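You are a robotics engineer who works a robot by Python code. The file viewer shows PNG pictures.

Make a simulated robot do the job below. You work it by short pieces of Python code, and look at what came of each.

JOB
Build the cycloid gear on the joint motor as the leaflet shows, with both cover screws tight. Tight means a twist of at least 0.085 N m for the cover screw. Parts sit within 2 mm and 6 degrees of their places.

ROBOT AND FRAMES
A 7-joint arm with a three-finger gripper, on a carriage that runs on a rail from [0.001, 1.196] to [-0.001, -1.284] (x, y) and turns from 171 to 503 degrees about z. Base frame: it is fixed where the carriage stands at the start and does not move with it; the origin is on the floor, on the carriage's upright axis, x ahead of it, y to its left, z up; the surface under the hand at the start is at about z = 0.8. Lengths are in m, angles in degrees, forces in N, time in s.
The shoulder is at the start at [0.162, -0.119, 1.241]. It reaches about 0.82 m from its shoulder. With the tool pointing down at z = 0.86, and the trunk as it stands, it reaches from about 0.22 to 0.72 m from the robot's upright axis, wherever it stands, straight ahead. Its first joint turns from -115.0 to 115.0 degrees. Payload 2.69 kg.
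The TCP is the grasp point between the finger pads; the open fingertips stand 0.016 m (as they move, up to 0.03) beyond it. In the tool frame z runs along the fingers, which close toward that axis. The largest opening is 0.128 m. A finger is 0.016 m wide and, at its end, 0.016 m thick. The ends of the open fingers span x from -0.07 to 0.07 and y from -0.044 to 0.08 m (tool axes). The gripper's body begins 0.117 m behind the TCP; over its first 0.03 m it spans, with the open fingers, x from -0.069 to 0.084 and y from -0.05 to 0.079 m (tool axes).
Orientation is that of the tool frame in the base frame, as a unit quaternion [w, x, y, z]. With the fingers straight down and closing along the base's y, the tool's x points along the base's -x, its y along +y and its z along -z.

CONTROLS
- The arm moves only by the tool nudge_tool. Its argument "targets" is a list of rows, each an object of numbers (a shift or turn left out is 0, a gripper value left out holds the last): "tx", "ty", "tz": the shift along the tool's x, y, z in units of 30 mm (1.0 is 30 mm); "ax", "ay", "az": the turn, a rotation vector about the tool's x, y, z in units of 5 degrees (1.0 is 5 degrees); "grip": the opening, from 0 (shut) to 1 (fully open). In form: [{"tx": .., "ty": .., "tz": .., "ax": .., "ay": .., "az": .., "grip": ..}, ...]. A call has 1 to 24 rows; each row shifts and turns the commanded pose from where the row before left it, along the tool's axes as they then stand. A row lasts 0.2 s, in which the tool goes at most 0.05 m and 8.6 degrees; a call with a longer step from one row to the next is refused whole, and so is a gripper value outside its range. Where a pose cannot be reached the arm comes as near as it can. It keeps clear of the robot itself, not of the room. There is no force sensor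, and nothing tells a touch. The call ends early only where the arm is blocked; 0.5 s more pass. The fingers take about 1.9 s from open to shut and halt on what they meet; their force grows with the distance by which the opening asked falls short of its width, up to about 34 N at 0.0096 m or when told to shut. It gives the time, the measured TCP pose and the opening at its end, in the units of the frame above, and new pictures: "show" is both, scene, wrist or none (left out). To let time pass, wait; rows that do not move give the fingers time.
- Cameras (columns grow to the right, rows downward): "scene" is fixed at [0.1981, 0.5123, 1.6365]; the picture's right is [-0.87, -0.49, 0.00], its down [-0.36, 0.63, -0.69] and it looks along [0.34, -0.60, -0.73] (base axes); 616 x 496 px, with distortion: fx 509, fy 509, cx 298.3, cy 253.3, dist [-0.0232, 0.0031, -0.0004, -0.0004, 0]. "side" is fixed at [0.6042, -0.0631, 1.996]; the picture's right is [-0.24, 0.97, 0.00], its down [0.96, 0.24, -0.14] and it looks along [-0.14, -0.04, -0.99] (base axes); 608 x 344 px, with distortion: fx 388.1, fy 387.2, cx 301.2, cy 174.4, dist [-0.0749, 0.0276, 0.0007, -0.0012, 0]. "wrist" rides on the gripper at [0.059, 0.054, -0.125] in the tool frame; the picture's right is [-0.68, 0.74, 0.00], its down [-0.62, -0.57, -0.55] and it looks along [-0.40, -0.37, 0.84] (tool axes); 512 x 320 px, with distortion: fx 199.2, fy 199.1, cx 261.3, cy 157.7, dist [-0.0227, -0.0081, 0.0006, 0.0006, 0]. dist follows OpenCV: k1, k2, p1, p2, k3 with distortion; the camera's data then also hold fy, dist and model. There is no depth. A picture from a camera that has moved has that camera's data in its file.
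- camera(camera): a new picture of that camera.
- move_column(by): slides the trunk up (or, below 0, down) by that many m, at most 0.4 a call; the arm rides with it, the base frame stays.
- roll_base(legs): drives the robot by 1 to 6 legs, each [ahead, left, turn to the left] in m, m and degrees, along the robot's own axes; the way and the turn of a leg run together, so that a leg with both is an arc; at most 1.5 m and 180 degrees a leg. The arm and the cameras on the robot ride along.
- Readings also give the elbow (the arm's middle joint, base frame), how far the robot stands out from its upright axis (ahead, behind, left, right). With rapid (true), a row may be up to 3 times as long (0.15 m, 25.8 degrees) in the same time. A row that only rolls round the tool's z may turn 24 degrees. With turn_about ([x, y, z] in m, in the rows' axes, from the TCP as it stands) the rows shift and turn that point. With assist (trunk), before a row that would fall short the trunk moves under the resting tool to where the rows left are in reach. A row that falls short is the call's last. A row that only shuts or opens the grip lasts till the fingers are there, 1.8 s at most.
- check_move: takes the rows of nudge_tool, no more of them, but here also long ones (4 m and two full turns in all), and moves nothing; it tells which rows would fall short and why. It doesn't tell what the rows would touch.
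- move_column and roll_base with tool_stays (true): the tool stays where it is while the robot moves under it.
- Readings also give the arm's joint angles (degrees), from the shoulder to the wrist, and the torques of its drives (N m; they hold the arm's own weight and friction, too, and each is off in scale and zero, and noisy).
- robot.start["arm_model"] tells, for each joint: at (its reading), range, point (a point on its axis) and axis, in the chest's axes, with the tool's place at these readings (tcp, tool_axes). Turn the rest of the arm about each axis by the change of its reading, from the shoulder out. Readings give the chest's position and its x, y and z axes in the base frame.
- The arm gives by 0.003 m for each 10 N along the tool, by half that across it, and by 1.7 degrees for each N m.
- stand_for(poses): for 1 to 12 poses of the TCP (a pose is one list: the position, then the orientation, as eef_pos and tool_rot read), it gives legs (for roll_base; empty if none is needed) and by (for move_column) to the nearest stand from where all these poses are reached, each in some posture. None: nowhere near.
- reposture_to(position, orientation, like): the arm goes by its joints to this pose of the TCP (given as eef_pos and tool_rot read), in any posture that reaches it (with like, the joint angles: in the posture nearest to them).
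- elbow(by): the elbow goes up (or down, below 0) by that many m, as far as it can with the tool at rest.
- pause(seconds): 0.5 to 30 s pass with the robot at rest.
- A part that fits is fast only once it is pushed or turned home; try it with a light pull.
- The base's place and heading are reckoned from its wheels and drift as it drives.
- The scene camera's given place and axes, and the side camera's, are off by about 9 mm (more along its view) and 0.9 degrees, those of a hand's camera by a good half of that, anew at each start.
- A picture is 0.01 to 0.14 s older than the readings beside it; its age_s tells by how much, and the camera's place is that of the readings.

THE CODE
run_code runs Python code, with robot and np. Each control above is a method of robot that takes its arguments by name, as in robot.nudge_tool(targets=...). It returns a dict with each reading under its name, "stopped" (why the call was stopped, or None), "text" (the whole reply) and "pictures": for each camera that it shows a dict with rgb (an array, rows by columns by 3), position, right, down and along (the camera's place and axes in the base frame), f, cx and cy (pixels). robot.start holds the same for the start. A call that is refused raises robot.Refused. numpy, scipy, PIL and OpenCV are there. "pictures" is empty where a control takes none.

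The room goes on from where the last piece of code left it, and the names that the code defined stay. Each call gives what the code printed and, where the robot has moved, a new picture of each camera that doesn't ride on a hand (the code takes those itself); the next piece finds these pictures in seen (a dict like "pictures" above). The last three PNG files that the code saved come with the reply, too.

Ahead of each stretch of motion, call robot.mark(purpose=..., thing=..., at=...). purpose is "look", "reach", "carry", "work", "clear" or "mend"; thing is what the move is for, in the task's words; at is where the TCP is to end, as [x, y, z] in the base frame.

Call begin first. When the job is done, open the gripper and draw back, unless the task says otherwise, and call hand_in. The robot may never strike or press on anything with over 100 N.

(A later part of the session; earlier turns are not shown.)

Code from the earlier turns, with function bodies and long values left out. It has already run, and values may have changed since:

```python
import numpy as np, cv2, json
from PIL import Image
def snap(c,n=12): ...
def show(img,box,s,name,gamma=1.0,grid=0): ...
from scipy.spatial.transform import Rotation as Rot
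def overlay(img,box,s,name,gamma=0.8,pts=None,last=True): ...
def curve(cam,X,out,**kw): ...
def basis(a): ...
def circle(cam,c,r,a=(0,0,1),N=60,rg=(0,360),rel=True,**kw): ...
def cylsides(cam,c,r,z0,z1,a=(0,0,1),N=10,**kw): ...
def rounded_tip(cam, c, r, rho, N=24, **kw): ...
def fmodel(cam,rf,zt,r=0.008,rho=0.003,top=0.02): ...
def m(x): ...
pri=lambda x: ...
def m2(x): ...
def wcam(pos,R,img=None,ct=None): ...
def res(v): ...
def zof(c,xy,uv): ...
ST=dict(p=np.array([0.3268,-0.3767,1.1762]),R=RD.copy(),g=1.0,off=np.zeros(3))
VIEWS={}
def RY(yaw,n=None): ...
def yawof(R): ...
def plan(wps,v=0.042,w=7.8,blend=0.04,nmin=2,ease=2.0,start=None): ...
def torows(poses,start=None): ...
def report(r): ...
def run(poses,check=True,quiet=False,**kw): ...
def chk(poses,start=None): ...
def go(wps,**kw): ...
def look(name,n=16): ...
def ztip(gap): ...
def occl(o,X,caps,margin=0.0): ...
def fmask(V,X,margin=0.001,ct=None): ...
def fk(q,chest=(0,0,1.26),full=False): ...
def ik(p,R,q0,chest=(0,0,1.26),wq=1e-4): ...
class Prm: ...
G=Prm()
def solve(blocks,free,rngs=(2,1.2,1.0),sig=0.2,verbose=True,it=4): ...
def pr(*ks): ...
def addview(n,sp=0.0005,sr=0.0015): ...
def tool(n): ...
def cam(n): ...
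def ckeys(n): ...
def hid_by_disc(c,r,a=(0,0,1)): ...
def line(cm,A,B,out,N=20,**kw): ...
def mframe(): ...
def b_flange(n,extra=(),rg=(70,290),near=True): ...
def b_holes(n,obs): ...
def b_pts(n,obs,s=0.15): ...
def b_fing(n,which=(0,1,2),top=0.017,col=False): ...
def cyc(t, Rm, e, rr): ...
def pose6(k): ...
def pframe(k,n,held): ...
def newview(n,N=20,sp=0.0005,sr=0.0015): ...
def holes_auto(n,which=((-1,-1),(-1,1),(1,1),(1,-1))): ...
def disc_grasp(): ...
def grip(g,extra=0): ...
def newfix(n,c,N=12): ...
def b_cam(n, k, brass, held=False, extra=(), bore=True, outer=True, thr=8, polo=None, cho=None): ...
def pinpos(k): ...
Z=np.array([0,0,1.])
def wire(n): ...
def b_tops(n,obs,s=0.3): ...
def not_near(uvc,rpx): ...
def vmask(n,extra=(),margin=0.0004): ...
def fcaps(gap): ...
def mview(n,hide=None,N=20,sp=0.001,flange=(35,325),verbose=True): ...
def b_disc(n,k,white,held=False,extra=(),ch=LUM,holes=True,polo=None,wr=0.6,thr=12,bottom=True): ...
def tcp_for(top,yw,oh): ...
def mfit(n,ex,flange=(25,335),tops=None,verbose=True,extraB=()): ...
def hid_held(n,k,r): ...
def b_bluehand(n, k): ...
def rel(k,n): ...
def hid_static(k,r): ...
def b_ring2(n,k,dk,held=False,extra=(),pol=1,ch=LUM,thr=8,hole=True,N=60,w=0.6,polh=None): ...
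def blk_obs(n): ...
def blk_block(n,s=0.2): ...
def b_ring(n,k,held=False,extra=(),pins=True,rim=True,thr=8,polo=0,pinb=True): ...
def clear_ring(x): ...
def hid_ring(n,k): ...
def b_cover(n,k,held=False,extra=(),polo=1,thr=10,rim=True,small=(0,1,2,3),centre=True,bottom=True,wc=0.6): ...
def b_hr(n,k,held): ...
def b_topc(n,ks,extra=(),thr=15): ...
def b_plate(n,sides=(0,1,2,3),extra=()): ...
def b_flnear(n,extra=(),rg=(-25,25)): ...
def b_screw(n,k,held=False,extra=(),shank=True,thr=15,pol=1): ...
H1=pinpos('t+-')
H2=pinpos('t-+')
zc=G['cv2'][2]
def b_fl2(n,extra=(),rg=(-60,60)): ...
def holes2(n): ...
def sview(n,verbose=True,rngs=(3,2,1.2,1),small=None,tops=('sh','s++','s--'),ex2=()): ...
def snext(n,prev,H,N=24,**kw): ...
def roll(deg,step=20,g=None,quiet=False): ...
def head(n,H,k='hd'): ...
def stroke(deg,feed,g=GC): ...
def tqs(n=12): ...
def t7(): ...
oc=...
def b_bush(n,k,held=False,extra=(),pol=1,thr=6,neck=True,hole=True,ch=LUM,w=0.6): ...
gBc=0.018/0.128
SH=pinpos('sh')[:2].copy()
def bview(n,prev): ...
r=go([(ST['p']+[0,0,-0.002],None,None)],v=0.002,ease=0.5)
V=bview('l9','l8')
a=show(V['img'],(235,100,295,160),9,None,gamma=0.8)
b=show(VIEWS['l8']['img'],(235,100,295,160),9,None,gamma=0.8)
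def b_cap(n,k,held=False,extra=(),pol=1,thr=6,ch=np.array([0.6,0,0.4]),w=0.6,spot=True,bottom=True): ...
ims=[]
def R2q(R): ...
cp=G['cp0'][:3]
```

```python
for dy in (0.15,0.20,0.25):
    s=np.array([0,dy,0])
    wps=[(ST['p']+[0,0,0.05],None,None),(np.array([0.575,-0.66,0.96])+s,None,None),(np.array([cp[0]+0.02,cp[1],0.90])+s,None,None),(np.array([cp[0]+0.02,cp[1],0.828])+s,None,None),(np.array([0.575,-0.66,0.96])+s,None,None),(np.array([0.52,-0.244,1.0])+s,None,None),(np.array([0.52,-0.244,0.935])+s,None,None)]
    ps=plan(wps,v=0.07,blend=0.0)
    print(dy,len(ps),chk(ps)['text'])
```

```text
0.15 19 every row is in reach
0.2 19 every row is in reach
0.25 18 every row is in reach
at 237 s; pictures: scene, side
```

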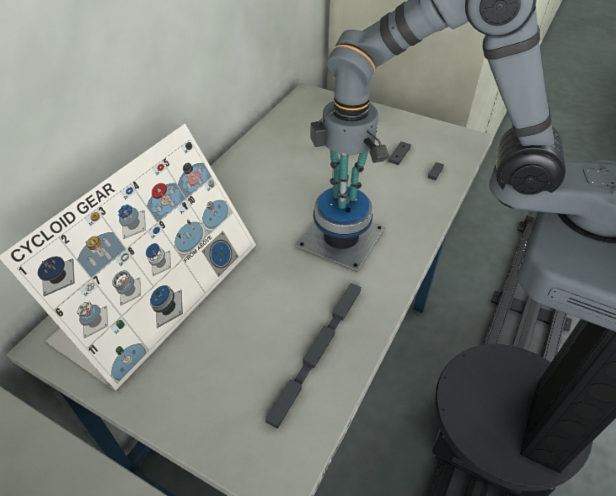

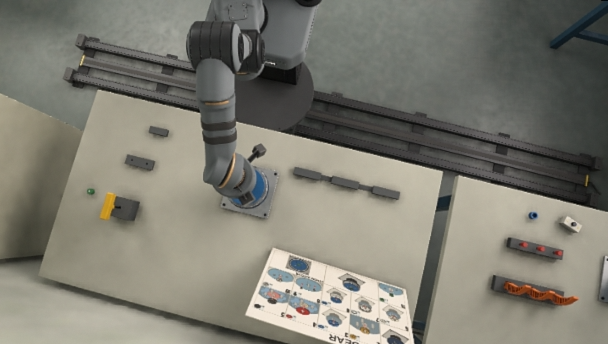

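```python
p0=ST['p'].copy()
robot.mark(purpose='clear',thing='grey bush',at=[float(p0[0]),float(p0[1]),0.98])
run([(p0+[0,0,0.0028],ST['R'],gBc),(p0+[0,0,0.0032],ST['R'],0.029/0.128),(p0+[0,0,0.0034],ST['R'],0.029/0.128),(p0+[0,0,0.0036],ST['R'],0.029/0.128)],quiet=True)
r0=go([(np.array([p0[0],p0[1],0.98]),None,None)],v=0.016,ease=1.5)
V=newview('m0',24,0.002); G.v['v_m0'][:]=G['v_l4']
exb=[lambda cm,X:~occl(cm.p,X,[(pinpos('sh')+Z*0.036,pinpos('sh')+Z*0.041,0.0135)])]
t=sview('m0',tops=('sh','s++','s--'),ex2=[]); print('tool',t)
show(V['img'],(190,30,340,170),6,'m0.png',gamma=0.8)
robot.mark(purpose='reach',thing='green cap',at=[float(cp[0]),float(cp[1]),0.833])
r1=robot.roll_base(legs=[[0,-0.15,0]])
print(r0['text']); print(r1['text'])
```

```text
t 240.0 cmd [ 0.5202 -0.2446  0.98  ] yaw 15.0 err mm [ 0.9 -1.8  2.9] deg [-0.01  0.11  0.06] gap 0.0289 stopped None
   q [-19.9, 7.2, 13.9, 107.0, -19.2, 69.6, -21.3] tq [0.18, -0.56, -13.27, -4.3, -0.11, 0.09, -0.07]
blocks n:med px 30:0.23 31:0.20 28:0.42 44:0.22 4:0.10
   v_m0 [ 0.02 -0.55  0.78  0.57  0.14 -0.76] +- [0.16 0.15 0.27 0.99 1.06 0.94]
tool [ 0.5202 -0.2451  0.9808]
time_s: 240.0
eef_pos: [0.5211, -0.2464, 0.9829]
tool_rot: [-0.001, -0.131, 0.991, 0.0]
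finger_gap: 0.0289
joint angles: [-19.9, 7.2, 13.9, 107.0, -19.2, 69.6, -21.3]
joint torques: [0.18, -0.56, -13.27, -4.3, -0.11, 0.09, -0.07]
elbow: [0.3051, -0.292, 1.3487]
joints allow a turn about the tool's z of: [210.0, -160.0]
trunk travel left (down, up): [-0.698, 0.292]
robot x, y, heading: [-0.0007, -0.3656, 0.4]
stands out: [0.583, 0.218, 1.777, 1.124]
chest position: [0.0012, -0.3702, 1.0817]
chest axes: [[1.0, 0.003, -0.0001], [-0.003, 1.0, 0.0], [0.0001, 0.0, 1.0]]
time_s: 241.8
eef_pos: [0.5194, -0.3937, 0.982]
tool_rot: [-0.001, -0.131, 0.991, 0.0]
finger_gap: 0.0289
joint angles: [-19.9, 7.2, 13.9, 106.9, -19.2, 69.7, -21.3]
joint torques: [-0.24, -0.69, -13.39, -3.98, -0.15, 0.0, 0.01]
elbow: [0.3074, -0.4436, 1.3496]
trunk travel left (down, up): [-0.698, 0.292]
robot x, y, heading: [-0.0004, -0.5216, 0.4]
stands out: [0.583, 0.219, 1.927, 0.974]
chest position: [-0.0004, -0.52, 1.0803]
chest axes: [[1.0, 0.0048, 0.0], [-0.0048, 1.0, -0.0003], [0.0, 0.0003, 1.0]]
at 242 s; pictures: scene, side, m0.png
```

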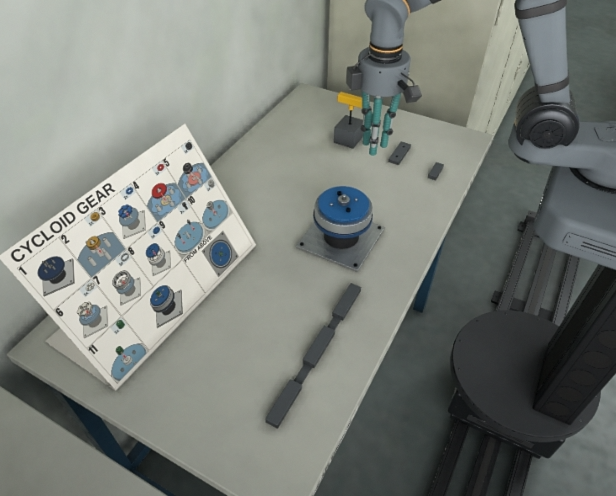

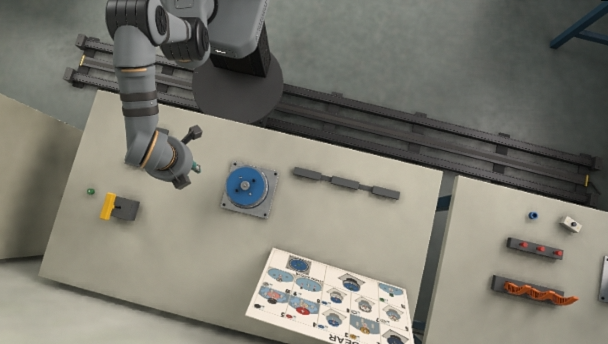

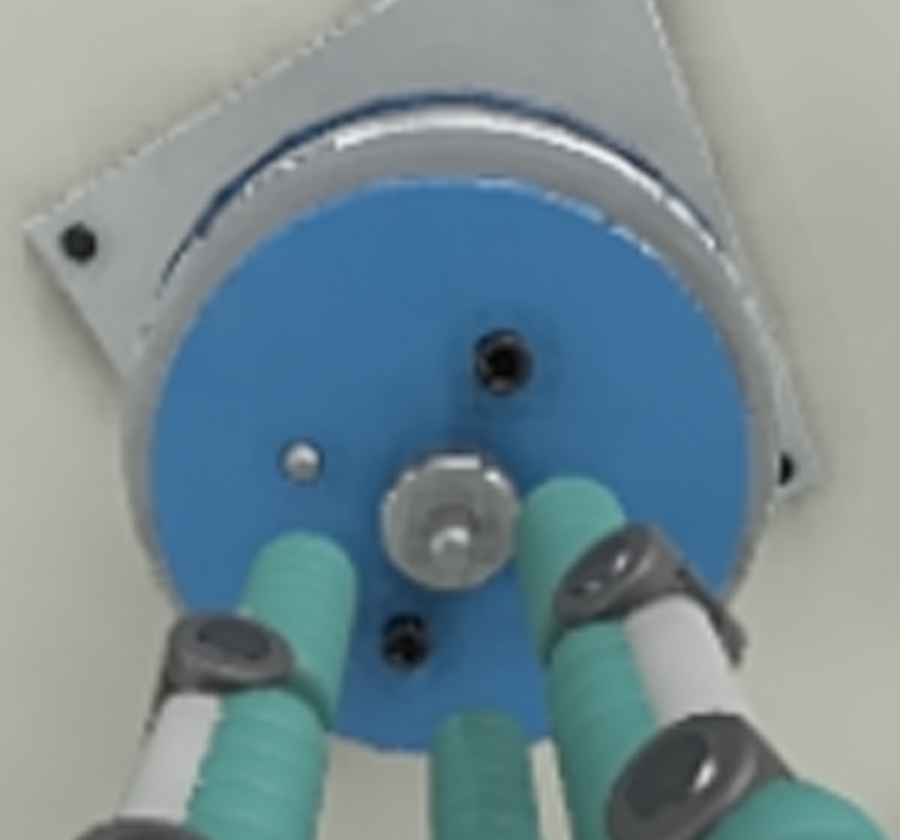

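```python
pm0=tool('m0')[0].copy()
ST['p']=ST['p']+[0,-0.150,0]; ST['r']=r1
V=newview('m1',24,0.006,0.002); G.v['v_m1'][:]=G['v_m0']
print('note: view name m1 reused')
show(V['img'],(0,0,512,320),2.2,'m1.png',gamma=0.9,grid=50)
cm=cam('m1'); o_,R_=mframe(); d=G['mdim']
for sx,sy in ((-1,-1),(-1,1),(1,1),(1,-1)): print(sx,sy,cm.proj(o_+R_@np.array([sx*d[2],sy*d[2],-d[1]])))
print(cm.proj(G['p_blk1']),cm.proj(G['p_blk2']),cm.proj(G['cp0'][:3]))
```

```text
note: view name m1 reused
-1 -1 [300.6941  11.3153]
-1 1 [405.6526 -46.2038]
1 1 [419.2411  61.5244]
1 -1 [331.3299 101.7642]
[147.5362 150.7857] [168.5436 139.6133] [155.4999 212.4694]
at 242 s; pictures: m1.png
```

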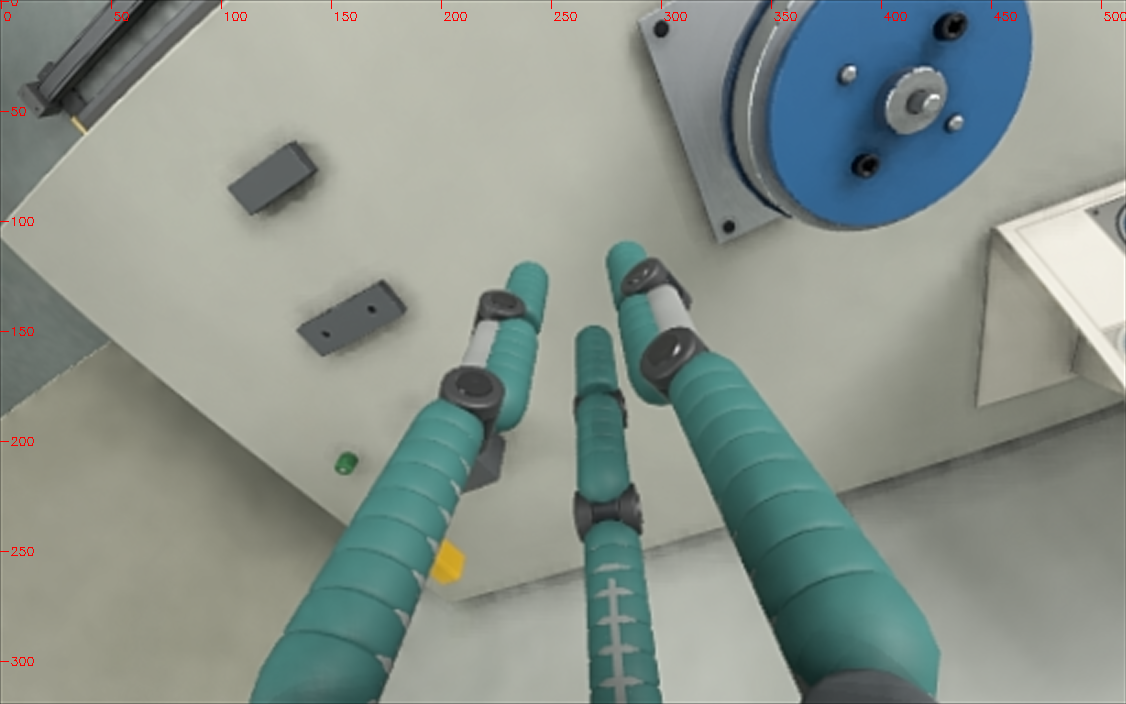

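```python
n='m1'
h=holes2(n); ob=blk_obs(n); print(h,ob)
solve([b_holes(n,h),b_pts(n,ob)],['v_'+n],rngs=(3,2,1)); pr('v_'+n)
sview(n); B=VIEWS[n]['B']+[b_pts(n,ob)]; solve(B,['v_'+n],rngs=(1.2,1)); pr('v_'+n)
print('moved',np.round((tool(n)[0]-pm0)*1000,2))
G.add('bu2',[SH[0],SH[1],zc+0.0095,0,0,0],[.001,.001,.003,.01,.01,1e-4])
kw=dict(held=False,neck=False,hole=False,pol=1,ch=np.array([-0.7,0,0.7]),thr=5)
solve([b_bush('m0','bu2',**kw),b_bush('m1','bu2',**kw)],['bu2'],rngs=(2,1.2,1)); print('bush top',np.round((G['bu2'][:3]-[SH[0],SH[1],zc])*1000,2),np.degrees(G['bu2'][3:5]))
def b_head(n,k):
    def fn(G):
        cm=cam(n); d=G['sd']; o=G[k]; mk=vmask(n,(),0.0)
        return [circle(cm,o-Z*0.0003,d[0],N=24,rg=(100,260),mask=mk,pol=1,thr=6,w=0.7),circle(cm,o-Z*(d[1]-0.0002),d[0],N=24,rg=(-80,80),mask=mk,pol=1,thr=6,w=0.7)]
    return (ckeys(n)+[k],fn)
for nm,H in (('h1',H1),('h2',H2)):
    G.add('hd'+nm,[H[0],H[1],zc+0.006],[.001,.001,.003])
    solve([b_head(k,'hd'+nm) for k in ('m0','m1','l8')],['hd'+nm],rngs=(2,1.2,1)); print(nm,'head top',np.round((G['hd'+nm]-[H[0],H[1],zc])*1000,2))
show(VIEWS['m1']['img'],(330,0,480,110),7,'m1b.png',gamma=0.8)
```

```text
{(-1, -1): array([300.0993,  12.844 ]), (1, -1): array([330.8358, 102.7136])} {'blk1': array([147.7512, 151.4583]), 'blk2': array([168.4255, 140.1143])}
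blocks n:med px 4:0.06 4:0.17
   v_m1 [-1.08  0.81  1.05 -0.43  0.42 -0.69] +- [0.35 0.32 0.29 1.48 1.92 0.65]
blocks n:med px 39:0.14 50:0.14 31:0.37 9:0.15 4:0.04
   v_m1 [-1.08  0.6   0.82  0.77  0.59 -1.18] +- [0.24 0.18 0.19 1.1  1.1  1.09]
blocks n:med px 39:0.14 51:0.14 31:0.37 9:0.15 4:0.07 4:0.18
   v_m1 [-0.97  0.69  0.95 -0.02  0.96 -0.7 ] +- [0.18 0.16 0.12 0.79 1.04 0.59]
moved [  -0.99 -148.76    0.18]
blocks n:med px 45:0.25 49:0.13
bush top [0.4  0.1  9.09] [-0.1333 -0.0755]
blocks n:med px 48:0.13 47:0.14 42:0.20
h1 head top [0.12 0.02 5.17]
blocks n:med px 46:0.24 48:0.17 47:0.24
h2 head top [ 0.1  -0.04  5.51]
at 242 s; pictures: m1b.png
```

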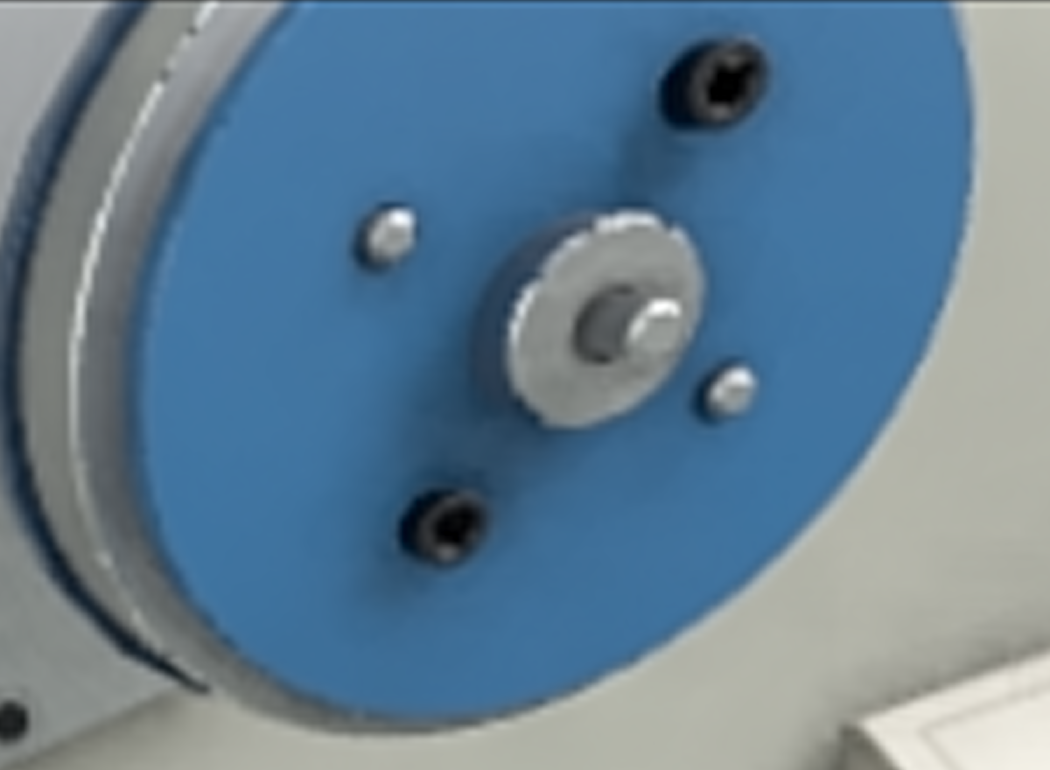

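```python
sh_=tool('m1')[0]-pm0-np.array([0,-0.15,0]); ST['p']=ST['p']+sh_; VIEWS['m1']['p']=VIEWS['m1']['p']+sh_; G.v['v_m1'][:3]-=sh_
hov=np.array([cp[0]+0.0012,cp[1]+0.001,0.847]); gC=0.029/0.128
robot.mark(purpose='reach',thing='green cap',at=[float(hov[0]),float(hov[1]),0.832])
wps=[(np.array([0.572,-0.665,0.96]),None,gC),(hov+[0,0,0.045],None,gC),(hov,None,gC)]
ps=plan(wps,v=[0.042,0.036,0.018],blend=[0.06,0.03])
print(len(ps)); print(chk(ps)['text'])
run(ps)
n='n1'; V=newview(n,24,0.0015); G.v['v_n1'][:3]=[-0.001,-0.001,0.0005]; G.mu['v_n1'][:3]=[-0.001,-0.001,0.0005]
show(V['img'],(0,0,512,320),2.2,'n1.png',gamma=0.9,grid=50)
```

```text
15
every row is in reach
t 245.1 cmd [ 0.6461 -0.7291  0.847 ] yaw 15.0 err mm [ 0.8 -0.2  1.6] deg [-0.01  0.11  0.06] gap 0.0289 stopped None
   q [13.1, 9.1, 53.7, 68.4, -18.8, 68.1, -55.6] tq [-0.1, -0.77, -22.25, -4.32, -0.04, 0.03, -0.05]
at 245 s; pictures: scene, side, n1.png
```

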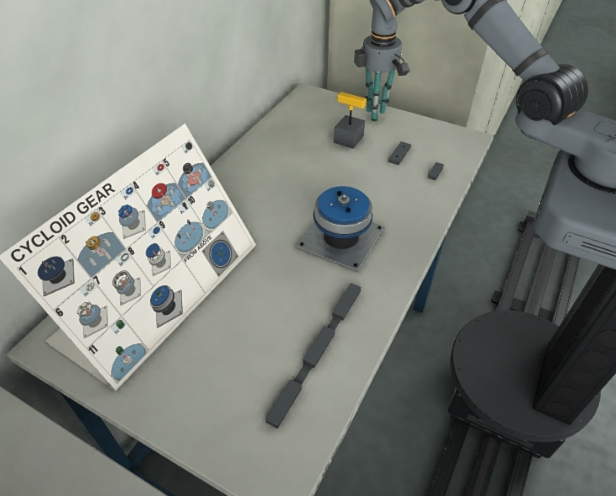

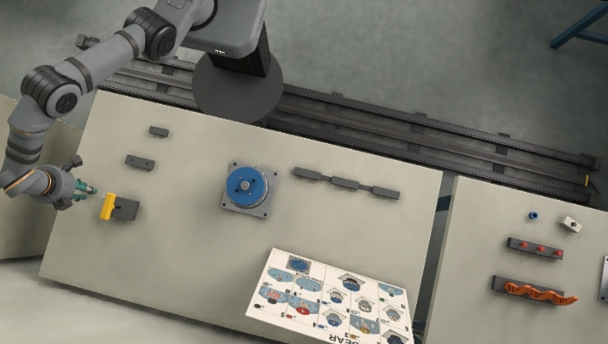

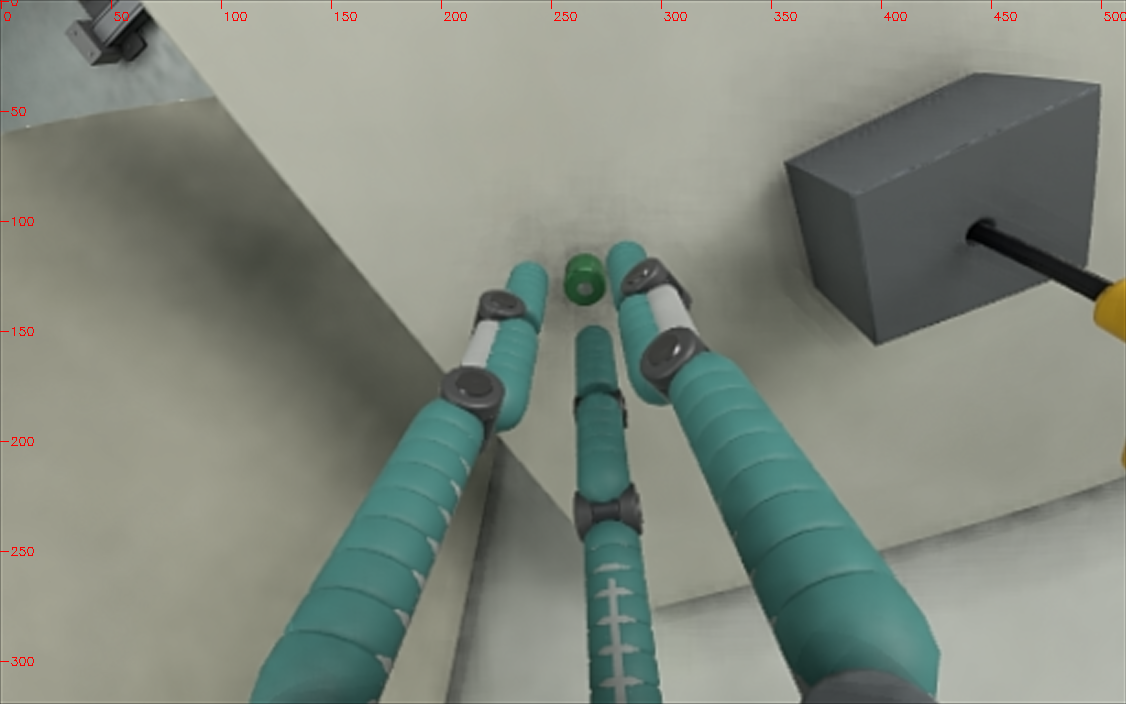

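```python
n='n1'
G.add('cp1',np.r_[cp[:2],0.8132,0,0,0],[.0008,.0008,.0003,1e-4,1e-4,1e-4])
G.sd['v_n1'][2]=0.0005; G.mu['v_n1'][2]=0.0001
solve([b_cap(n,'cp1',spot=False)],['v_'+n,'cp1'],rngs=(3,2,1.2,1)); pr('v_'+n); pr('cp1')
print('cap - tool mm',np.round((G['cp1'][:3]-tool(n)[0])*1000,2))
overlay(V['img'],(240,105,290,150),16,'n1b.png')
```

```text
blocks n:med px 60:0.10
   v_n1 [-1.21 -1.73  0.26 -0.14  0.06  0.  ] +- [0.73 0.71 0.43 1.49 1.49 1.5 ]
   cp1 [ 644.99 -729.91  813.14    0.     -0.      0.  ] +- [0.71 0.71 0.29 0.1  0.1  0.1 ]
cap - tool mm [  0.07   0.94 -34.12]
at 245 s; pictures: n1b.png
```

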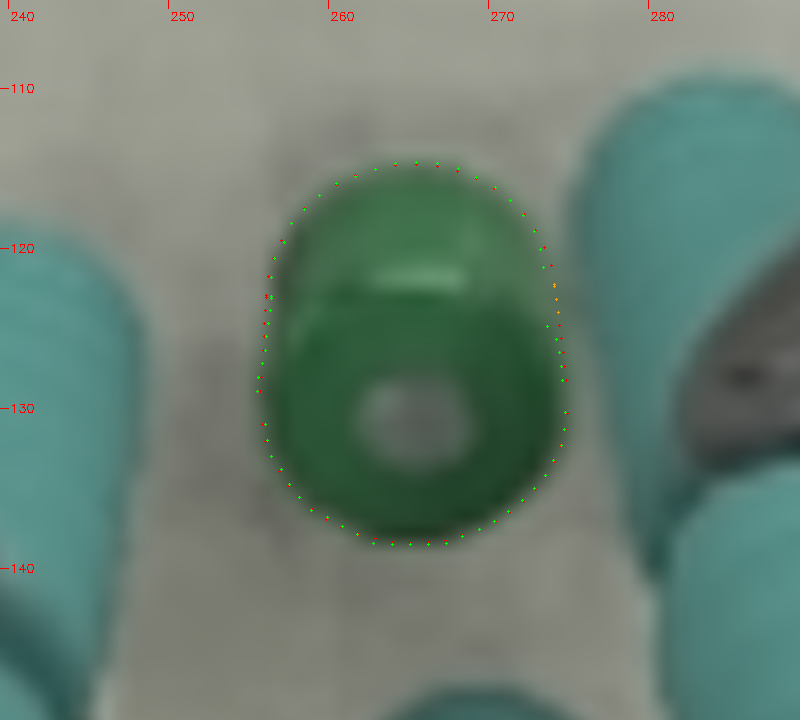

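```python
p1=ST['p']+[0.0,0.0006,-0.015]
go([(p1,None,0.025/0.128)],v=0.006,ease=1.0)
n='n2'; V=newview(n,16,0.001); G.v['v_n2'][:]=G['v_n1']; G.mu['v_n2'][:]=G['v_n1']; G.sd['v_n2'][2]=0.0003
solve([b_cap(n,'cp1',spot=False)],['v_'+n],rngs=(3,2,1.2,1)); pr('v_'+n)
d=(G['cp1'][:3]-tool(n)[0])*1000; print('cap - tool mm',np.round(d,2))
assert np.hypot(d[0],d[1])<1.5 and -21<d[2]<-17.5
gCc=0.010/0.128
r=grip(gCc)
V3=newview('n3',24,0.0001); G.v['v_n3'][:]=G['v_n2']
assert 0.015<r['finger_gap']<0.0185
hov=np.array([SH[0]+0.0002,SH[1]+0.0000,0.9255+0.0345+0.004])
robot.mark(purpose='carry',thing='green cap',at=[float(hov[0]),float(hov[1]),0.9503])
wps=[(p1+[0,0,0.06],None,None),(np.array([0.572,-0.665,0.965]),None,None),(np.array([hov[0],hov[1],0.988]),None,None),(hov,None,None)]
ps=plan(wps,v=[0.025,0.036,0.042,0.012],blend=[0.03,0.06,0.014])
print(len(ps)); print(chk(ps)['text'])
run(ps)
def cview(n,prev):
    V=newview(n,24,0.002); G.v['v_'+n][:]=G['v_'+prev] if prev else 0
    ex=[lambda cm,X:~occl(cm.p,X,[(tool(n)[0]-Z*0.022,tool(n)[0]-Z*0.032,0.0105),(pinpos('sh')+Z*0.037,pinpos('sh')+Z*0.040,0.0135)])]
    t=sview(n,tops=('s++','s--'),ex2=ex); print('tool-shaft',np.round((t-[SH[0],SH[1],zc])*1000,2)); return V
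V=cview('n4',None)
G.add('cph',[0,0,-0.019,0,0,0],[.0005,.0005,.0007,.01,.01,1e-4])
solve([b_cap('n3','cph',held=True,spot=False)],['cph'],rngs=(2,1.2,1)); pr('cph')
a=overlay(V3['img'],(235,100,295,160),9,None); b=show(V['img'],(235,100,295,160),9,None,gamma=0.8)
Image.fromarray(np.hstack([a,b])).save('n4.png')
```

```text
t 246.3 cmd [ 0.6461 -0.7285  0.832 ] yaw 15.0 err mm [ 0.3 -0.5  2.1] deg [0.08 0.24 0.06] gap 0.0252 stopped None
   q [12.8, 9.4, 55.3, 69.0, -17.9, 65.6, -54.8] tq [-0.1, -0.82, -22.09, -3.95, -0.09, 0.11, -0.07]
blocks n:med px 49:0.11
   v_n2 [-1.27 -1.63  0.32 -0.21  0.15  0.  ] +- [0.15 0.11 0.28 1.49 1.49 1.5 ]
cap - tool mm [  0.13   0.24 -19.17]
t 247.3 cmd [ 0.6461 -0.7285  0.832 ] yaw 15.0 err mm [ 0.5 -0.5  2. ] deg [0.08 0.24 0.06] gap 0.0178 stopped None
   q [12.9, 9.4, 55.3, 69.0, -17.9, 65.6, -54.8] tq [-0.05, -0.66, -22.38, -3.93, -0.1, 0.02, -0.05]
20
every row is in reach
t 251.7 cmd [ 0.5202 -0.2444  0.964 ] yaw 15.0 err mm [ 0.9 -0.1  2.3] deg [0.08 0.24 0.06] gap 0.0178 stopped None
   q [-31.1, 0.9, 26.3, 91.6, -20.3, 73.4, -5.0] tq [0.08, -0.42, -17.24, -3.84, 0.01, -0.11, -0.05]
blocks n:med px 34:0.22 20:0.28 30:0.43 38:0.19 4:0.07
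   v_n4 [ 0.49 -0.43  0.59 -0.23  0.1   0.  ] +- [0.16 0.14 0.26 1.03 1.1  0.92]
tool-shaft [ 0.69 -0.43 57.85]
blocks n:med px 21:0.07
   cph [  0.33  -0.29 -18.77  -3.19  -1.37   0.  ] +- [0.22 0.24 0.54 9.48 9.57 0.1 ]
at 252 s; pictures: scene, side, n4.png
```

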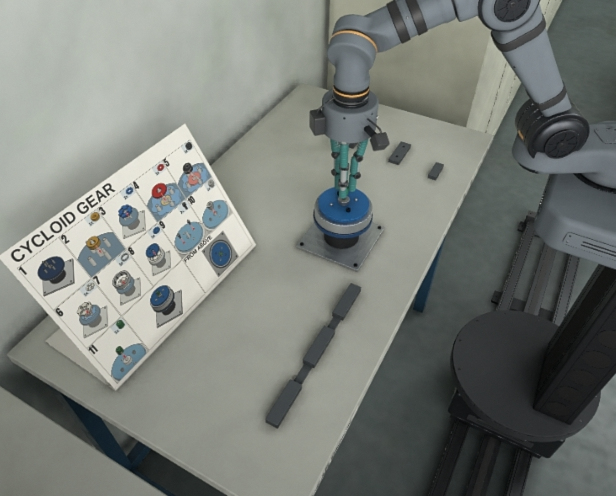

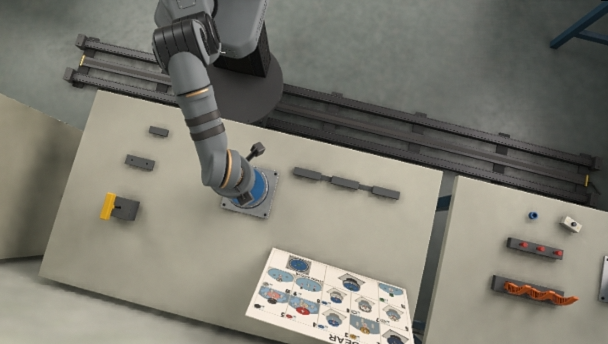

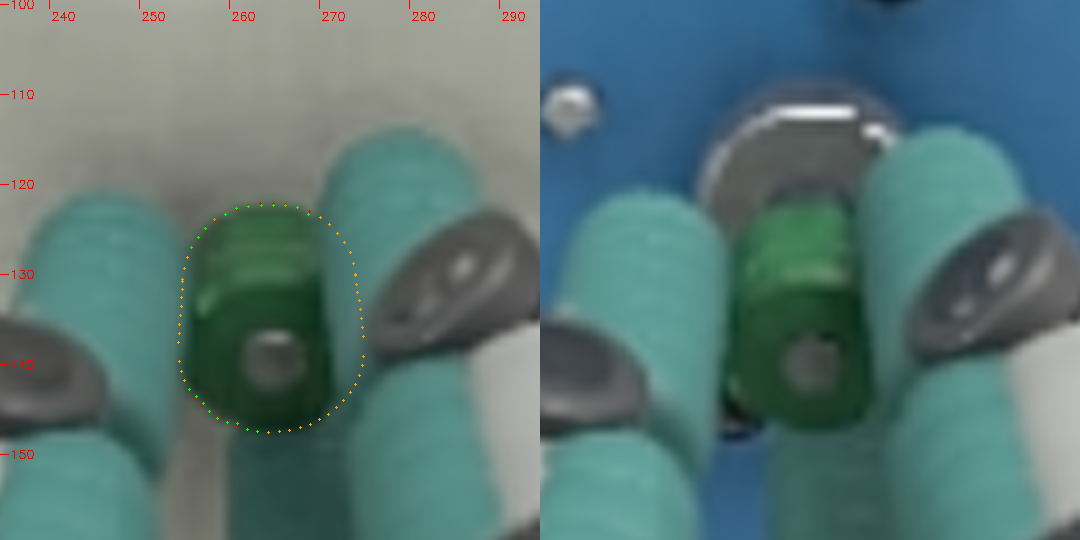

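```python
go([(ST['p']+[-0.0005,0.0004,-0.0035],None,None)],v=0.002,ease=0.5)
V=cview('n5','n4')
```

```text
t 252.8 cmd [ 0.5197 -0.244   0.9605] yaw 15.0 err mm [-0.1 -0.3  0.1] deg [-0.01  0.11  0.06] gap 0.0178 stopped None
   q [-31.2, 0.9, 26.4, 92.4, -19.9, 72.2, -4.6] tq [0.12, -0.45, -17.02, -4.4, 0.0, -0.13, -0.03]
blocks n:med px 37:0.25 20:0.33 27:0.50 38:0.17 4:0.12
   v_n5 [-0.12 -0.64  0.2  -0.06  0.88 -0.19] +- [0.15 0.15 0.24 1.04 1.1  0.93]
tool-shaft [-0.42 -0.24 53.96]
at 253 s; pictures: scene, side
```

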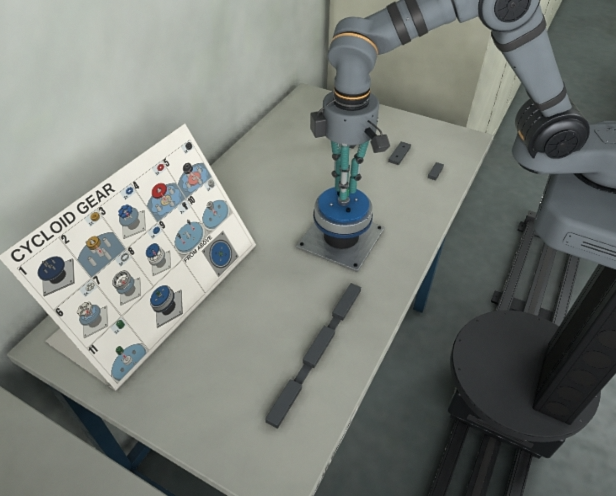

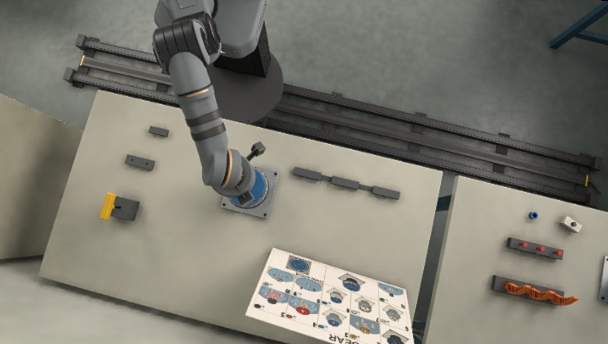

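```python
go([(ST['p']+[0.0002,0.0003,-0.0006],None,None),(ST['p']+[0.0002,0.0003,-0.0045],None,None)],v=0.0016,ease=0.5,blend=0)
V=cview('n6','n5')
a=show(VIEWS['n5']['img'],(235,100,295,160),9,None,gamma=0.8); b=show(V['img'],(235,100,295,160),9,None,gamma=0.8)
Image.fromarray(np.hstack([a,b])).save('n6.png')
```

```text
t 253.8 cmd [ 0.5199 -0.2437  0.956 ] yaw 15.0 err mm [-0.9 -0.4  0.4] deg [0.08 0.24 0.06] gap 0.0178 stopped None
   q [-31.3, 1.0, 26.7, 92.9, -19.6, 71.3, -4.2] tq [-0.23, -0.44, -17.17, -4.1, -0.04, -0.13, -0.03]
blocks n:med px 36:0.22 20:0.27 29:0.43 36:0.19 4:0.09
   v_n6 [-0.27 -0.8   0.72  0.06  0.43 -0.31] +- [0.14 0.14 0.23 1.01 1.06 0.91]
tool-shaft [-0.37 -0.1  49.97]
at 254 s; pictures: scene, side, n6.png
```

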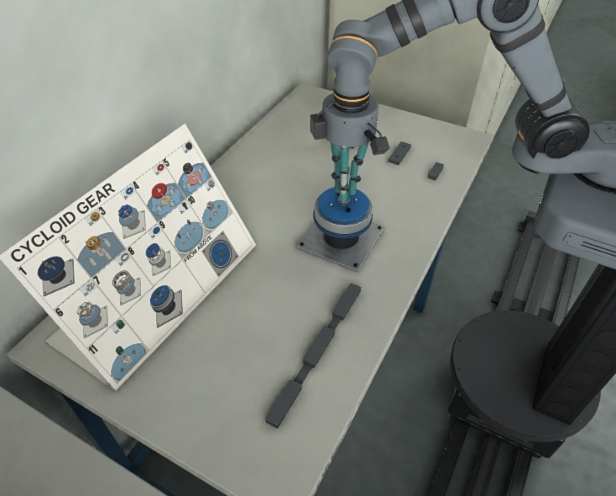

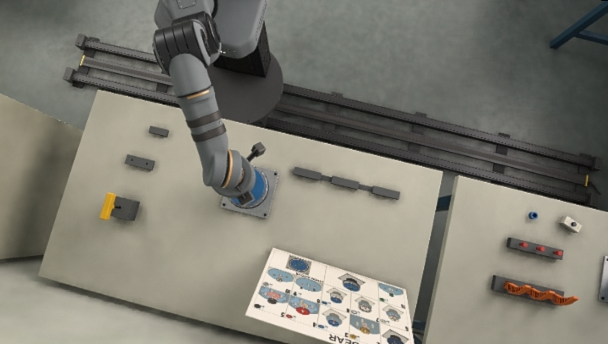

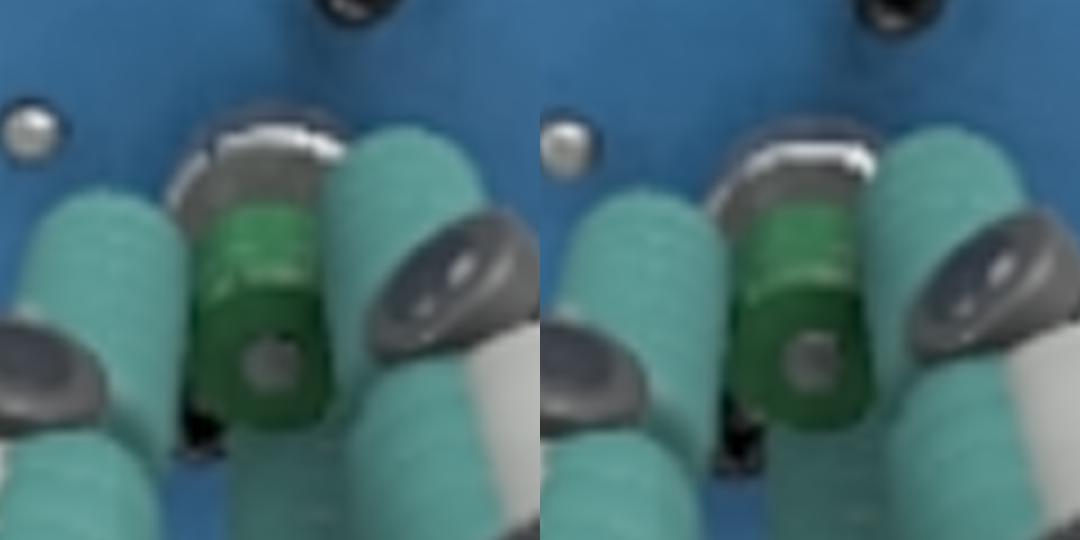

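```python
go([(ST['p']+[0.0002,0.0,-0.0078],None,None)],v=0.002,ease=0.5)
V=cview('n7','n6')
a=show(VIEWS['n6']['img'],(235,100,295,160),9,None,gamma=0.8); b=show(V['img'],(235,100,295,160),9,None,gamma=0.8)
Image.fromarray(np.hstack([a,b])).save('n7.png')
```

```text
t 255.0 cmd [ 0.5201 -0.2437  0.9482] yaw 15.0 err mm [-0.5 -0.2  3.6] deg [0.   0.   0.06] gap 0.0178 stopped None
   q [-31.4, 1.0, 27.2, 93.7, -19.1, 69.5, -3.5] tq [-0.46, -0.48, -13.5, -3.32, -0.13, 0.05, -0.02]
blocks n:med px 39:0.25 20:0.27 28:0.40 40:0.13 4:0.10
   v_n7 [-0.27 -0.63  2.29  0.48 -0.22 -1.51] +- [0.14 0.13 0.21 1.   1.06 0.89]
tool-shaft [-0.17  0.07 43.75]
at 255 s; pictures: scene, side, n7.png
```

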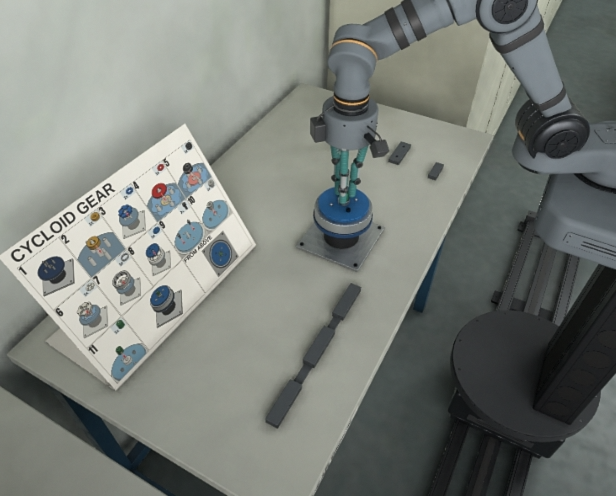

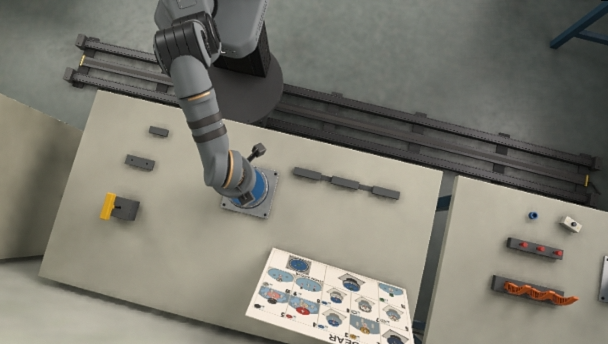

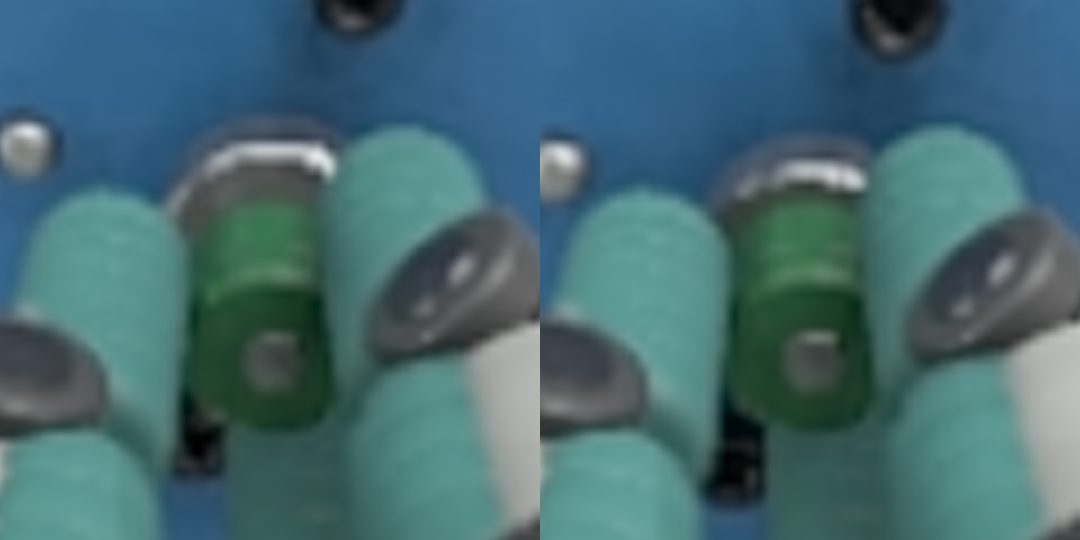

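```python
robot.mark(purpose='work',thing='green cap',at=[float(x) for x in ST['p']-[0,0,0.0045]])
go([(ST['p']+[0,0,-0.0045],None,None)],v=0.002,ease=0.5)
V=cview('n8','n7')
a=show(VIEWS['n7']['img'],(235,100,295,160),9,None,gamma=0.8); b=show(V['img'],(235,100,295,160),9,None,gamma=0.8)
Image.fromarray(np.hstack([a,b])).save('n8.png')
# the leaflet again, steps 9 to 11 and the finished view
ps_=snap('scene',24)['rgb']; show(ps_,(40,180,250,390),5,'leaf.png')
```

```text
t 255.8 cmd [ 0.5201 -0.2437  0.9437] yaw 15.0 err mm [-0.6 -0.3  8.2] deg [ 0.01 -0.11 -0.18] gap 0.0178 stopped None
   q [-31.4, 1.1, 27.2, 93.7, -19.1, 69.3, -3.4] tq [1.12, -0.14, -8.23, -1.11, -0.13, -0.3, -0.11]
blocks n:med px 36:0.29 20:0.25 25:0.35 39:0.18 4:0.10
   v_n8 [-0.16 -0.74  6.69  1.25 -1.13 -1.56] +- [0.14 0.14 0.23 1.03 1.06 0.89]
tool-shaft [-0.06 -0.04 43.64]
at 256 s; pictures: scene, side, n8.png, leaf.png
```

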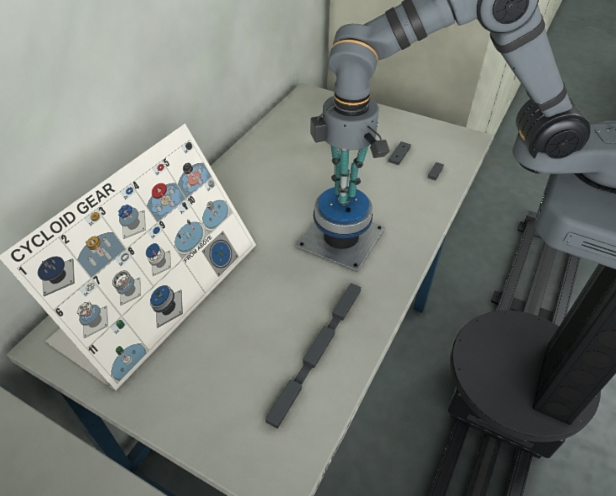

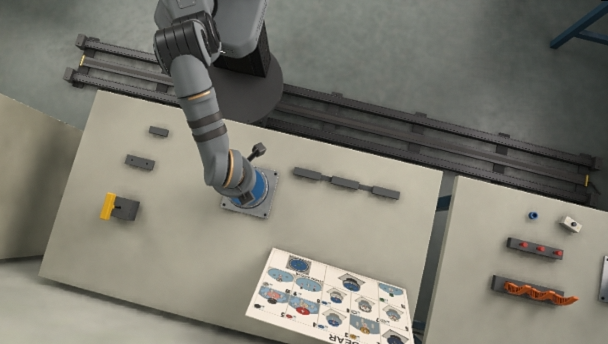

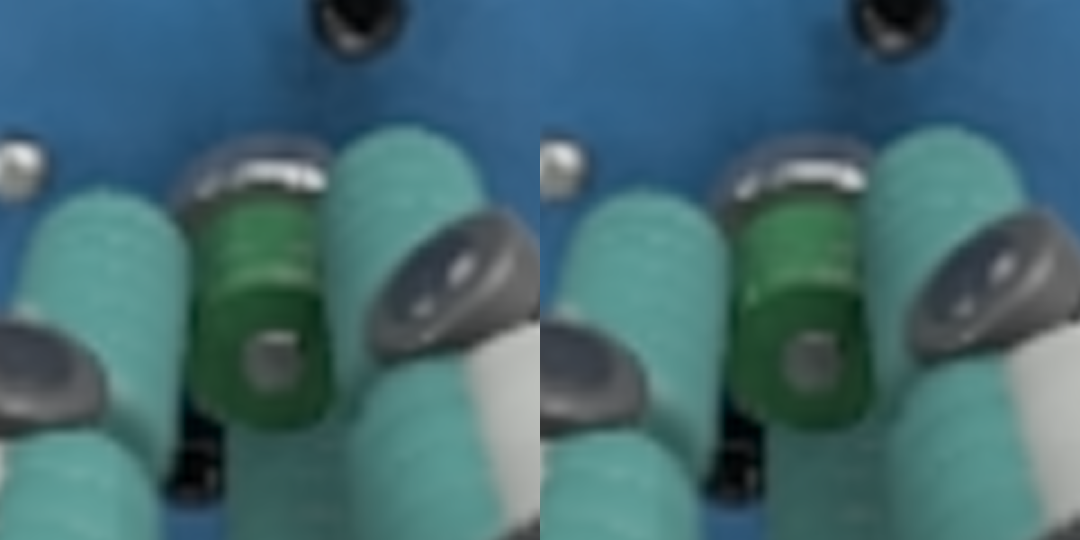

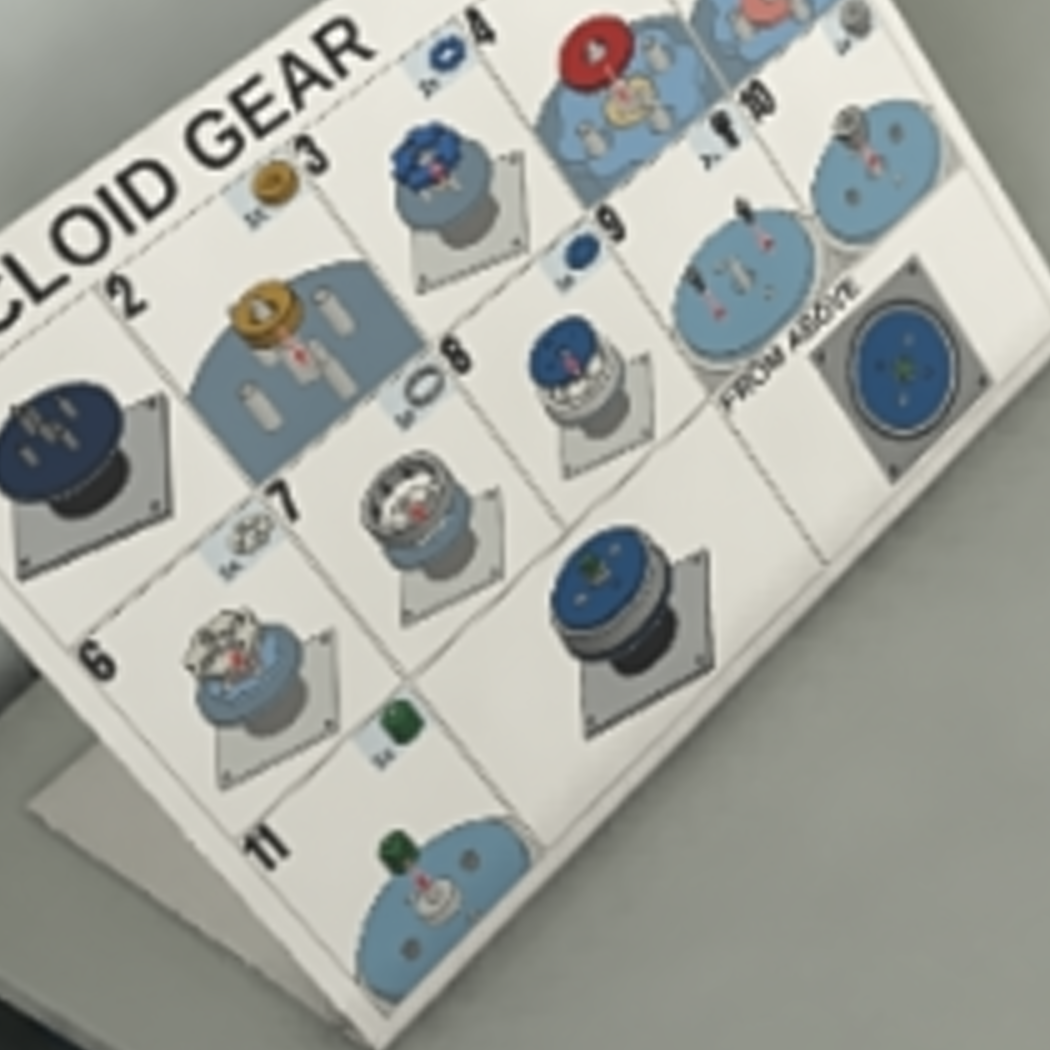

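```python
p0=ST['p'].copy(); end=np.array([0.49,-0.385,1.01])
robot.mark(purpose='clear',thing='green cap',at=[float(x) for x in end])
gO=0.027/0.128
run([(p0+[0,0,0.003],ST['R'],gCc),(p0+[0,0,0.0055],ST['R'],gCc),(p0+[0,0,0.006],ST['R'],gO),(p0+[0,0,0.006],ST['R'],gO),(p0+[0,0,0.006],ST['R'],gO),(p0+[0,0,0.006],ST['R'],gO)])
assert ST['r']['finger_gap']>0.024
wps=[(np.array([p0[0],p0[1],0.972]),None,gO),(np.array([p0[0],p0[1],1.005]),None,0.35),(end,None,1.0)]
ps=plan(wps,v=[0.012,0.02,0.03],blend=[0,0.025],ease=1.5)
print(len(ps),chk(ps)['text'])
run(ps)
V=newview('z1',32,0.002); G.v['v_z1'][:3]=[0,-0.0005,0.0006]
show(V['img'],(0,0,512,320),2.2,'z1.png',gamma=0.9,grid=50)
```

```text
t 257.3 cmd [ 0.5201 -0.2437  0.9497] yaw 15.0 err mm [ 0.3 -1.5  1.3] deg [ 0.    0.   -0.18] gap 0.0268 stopped None
   q [-31.3, 1.0, 27.1, 94.0, -19.1, 69.3, -3.4] tq [-0.1, -0.45, -16.9, -4.03, -0.09, -0.07, -0.05]
12 every row is in reach
t 260.1 cmd [ 0.49  -0.385  1.01 ] yaw 15.0 err mm [-1.  -1.  -0.3] deg [0.18 0.37 0.29] gap 0.1279 stopped None
   q [-19.0, 3.2, 7.1, 109.1, -20.9, 75.4, -20.5] tq [0.96, -0.45, -12.02, -4.39, -0.12, 0.1, -0.06]
at 260 s; pictures: scene, side, z1.png
```

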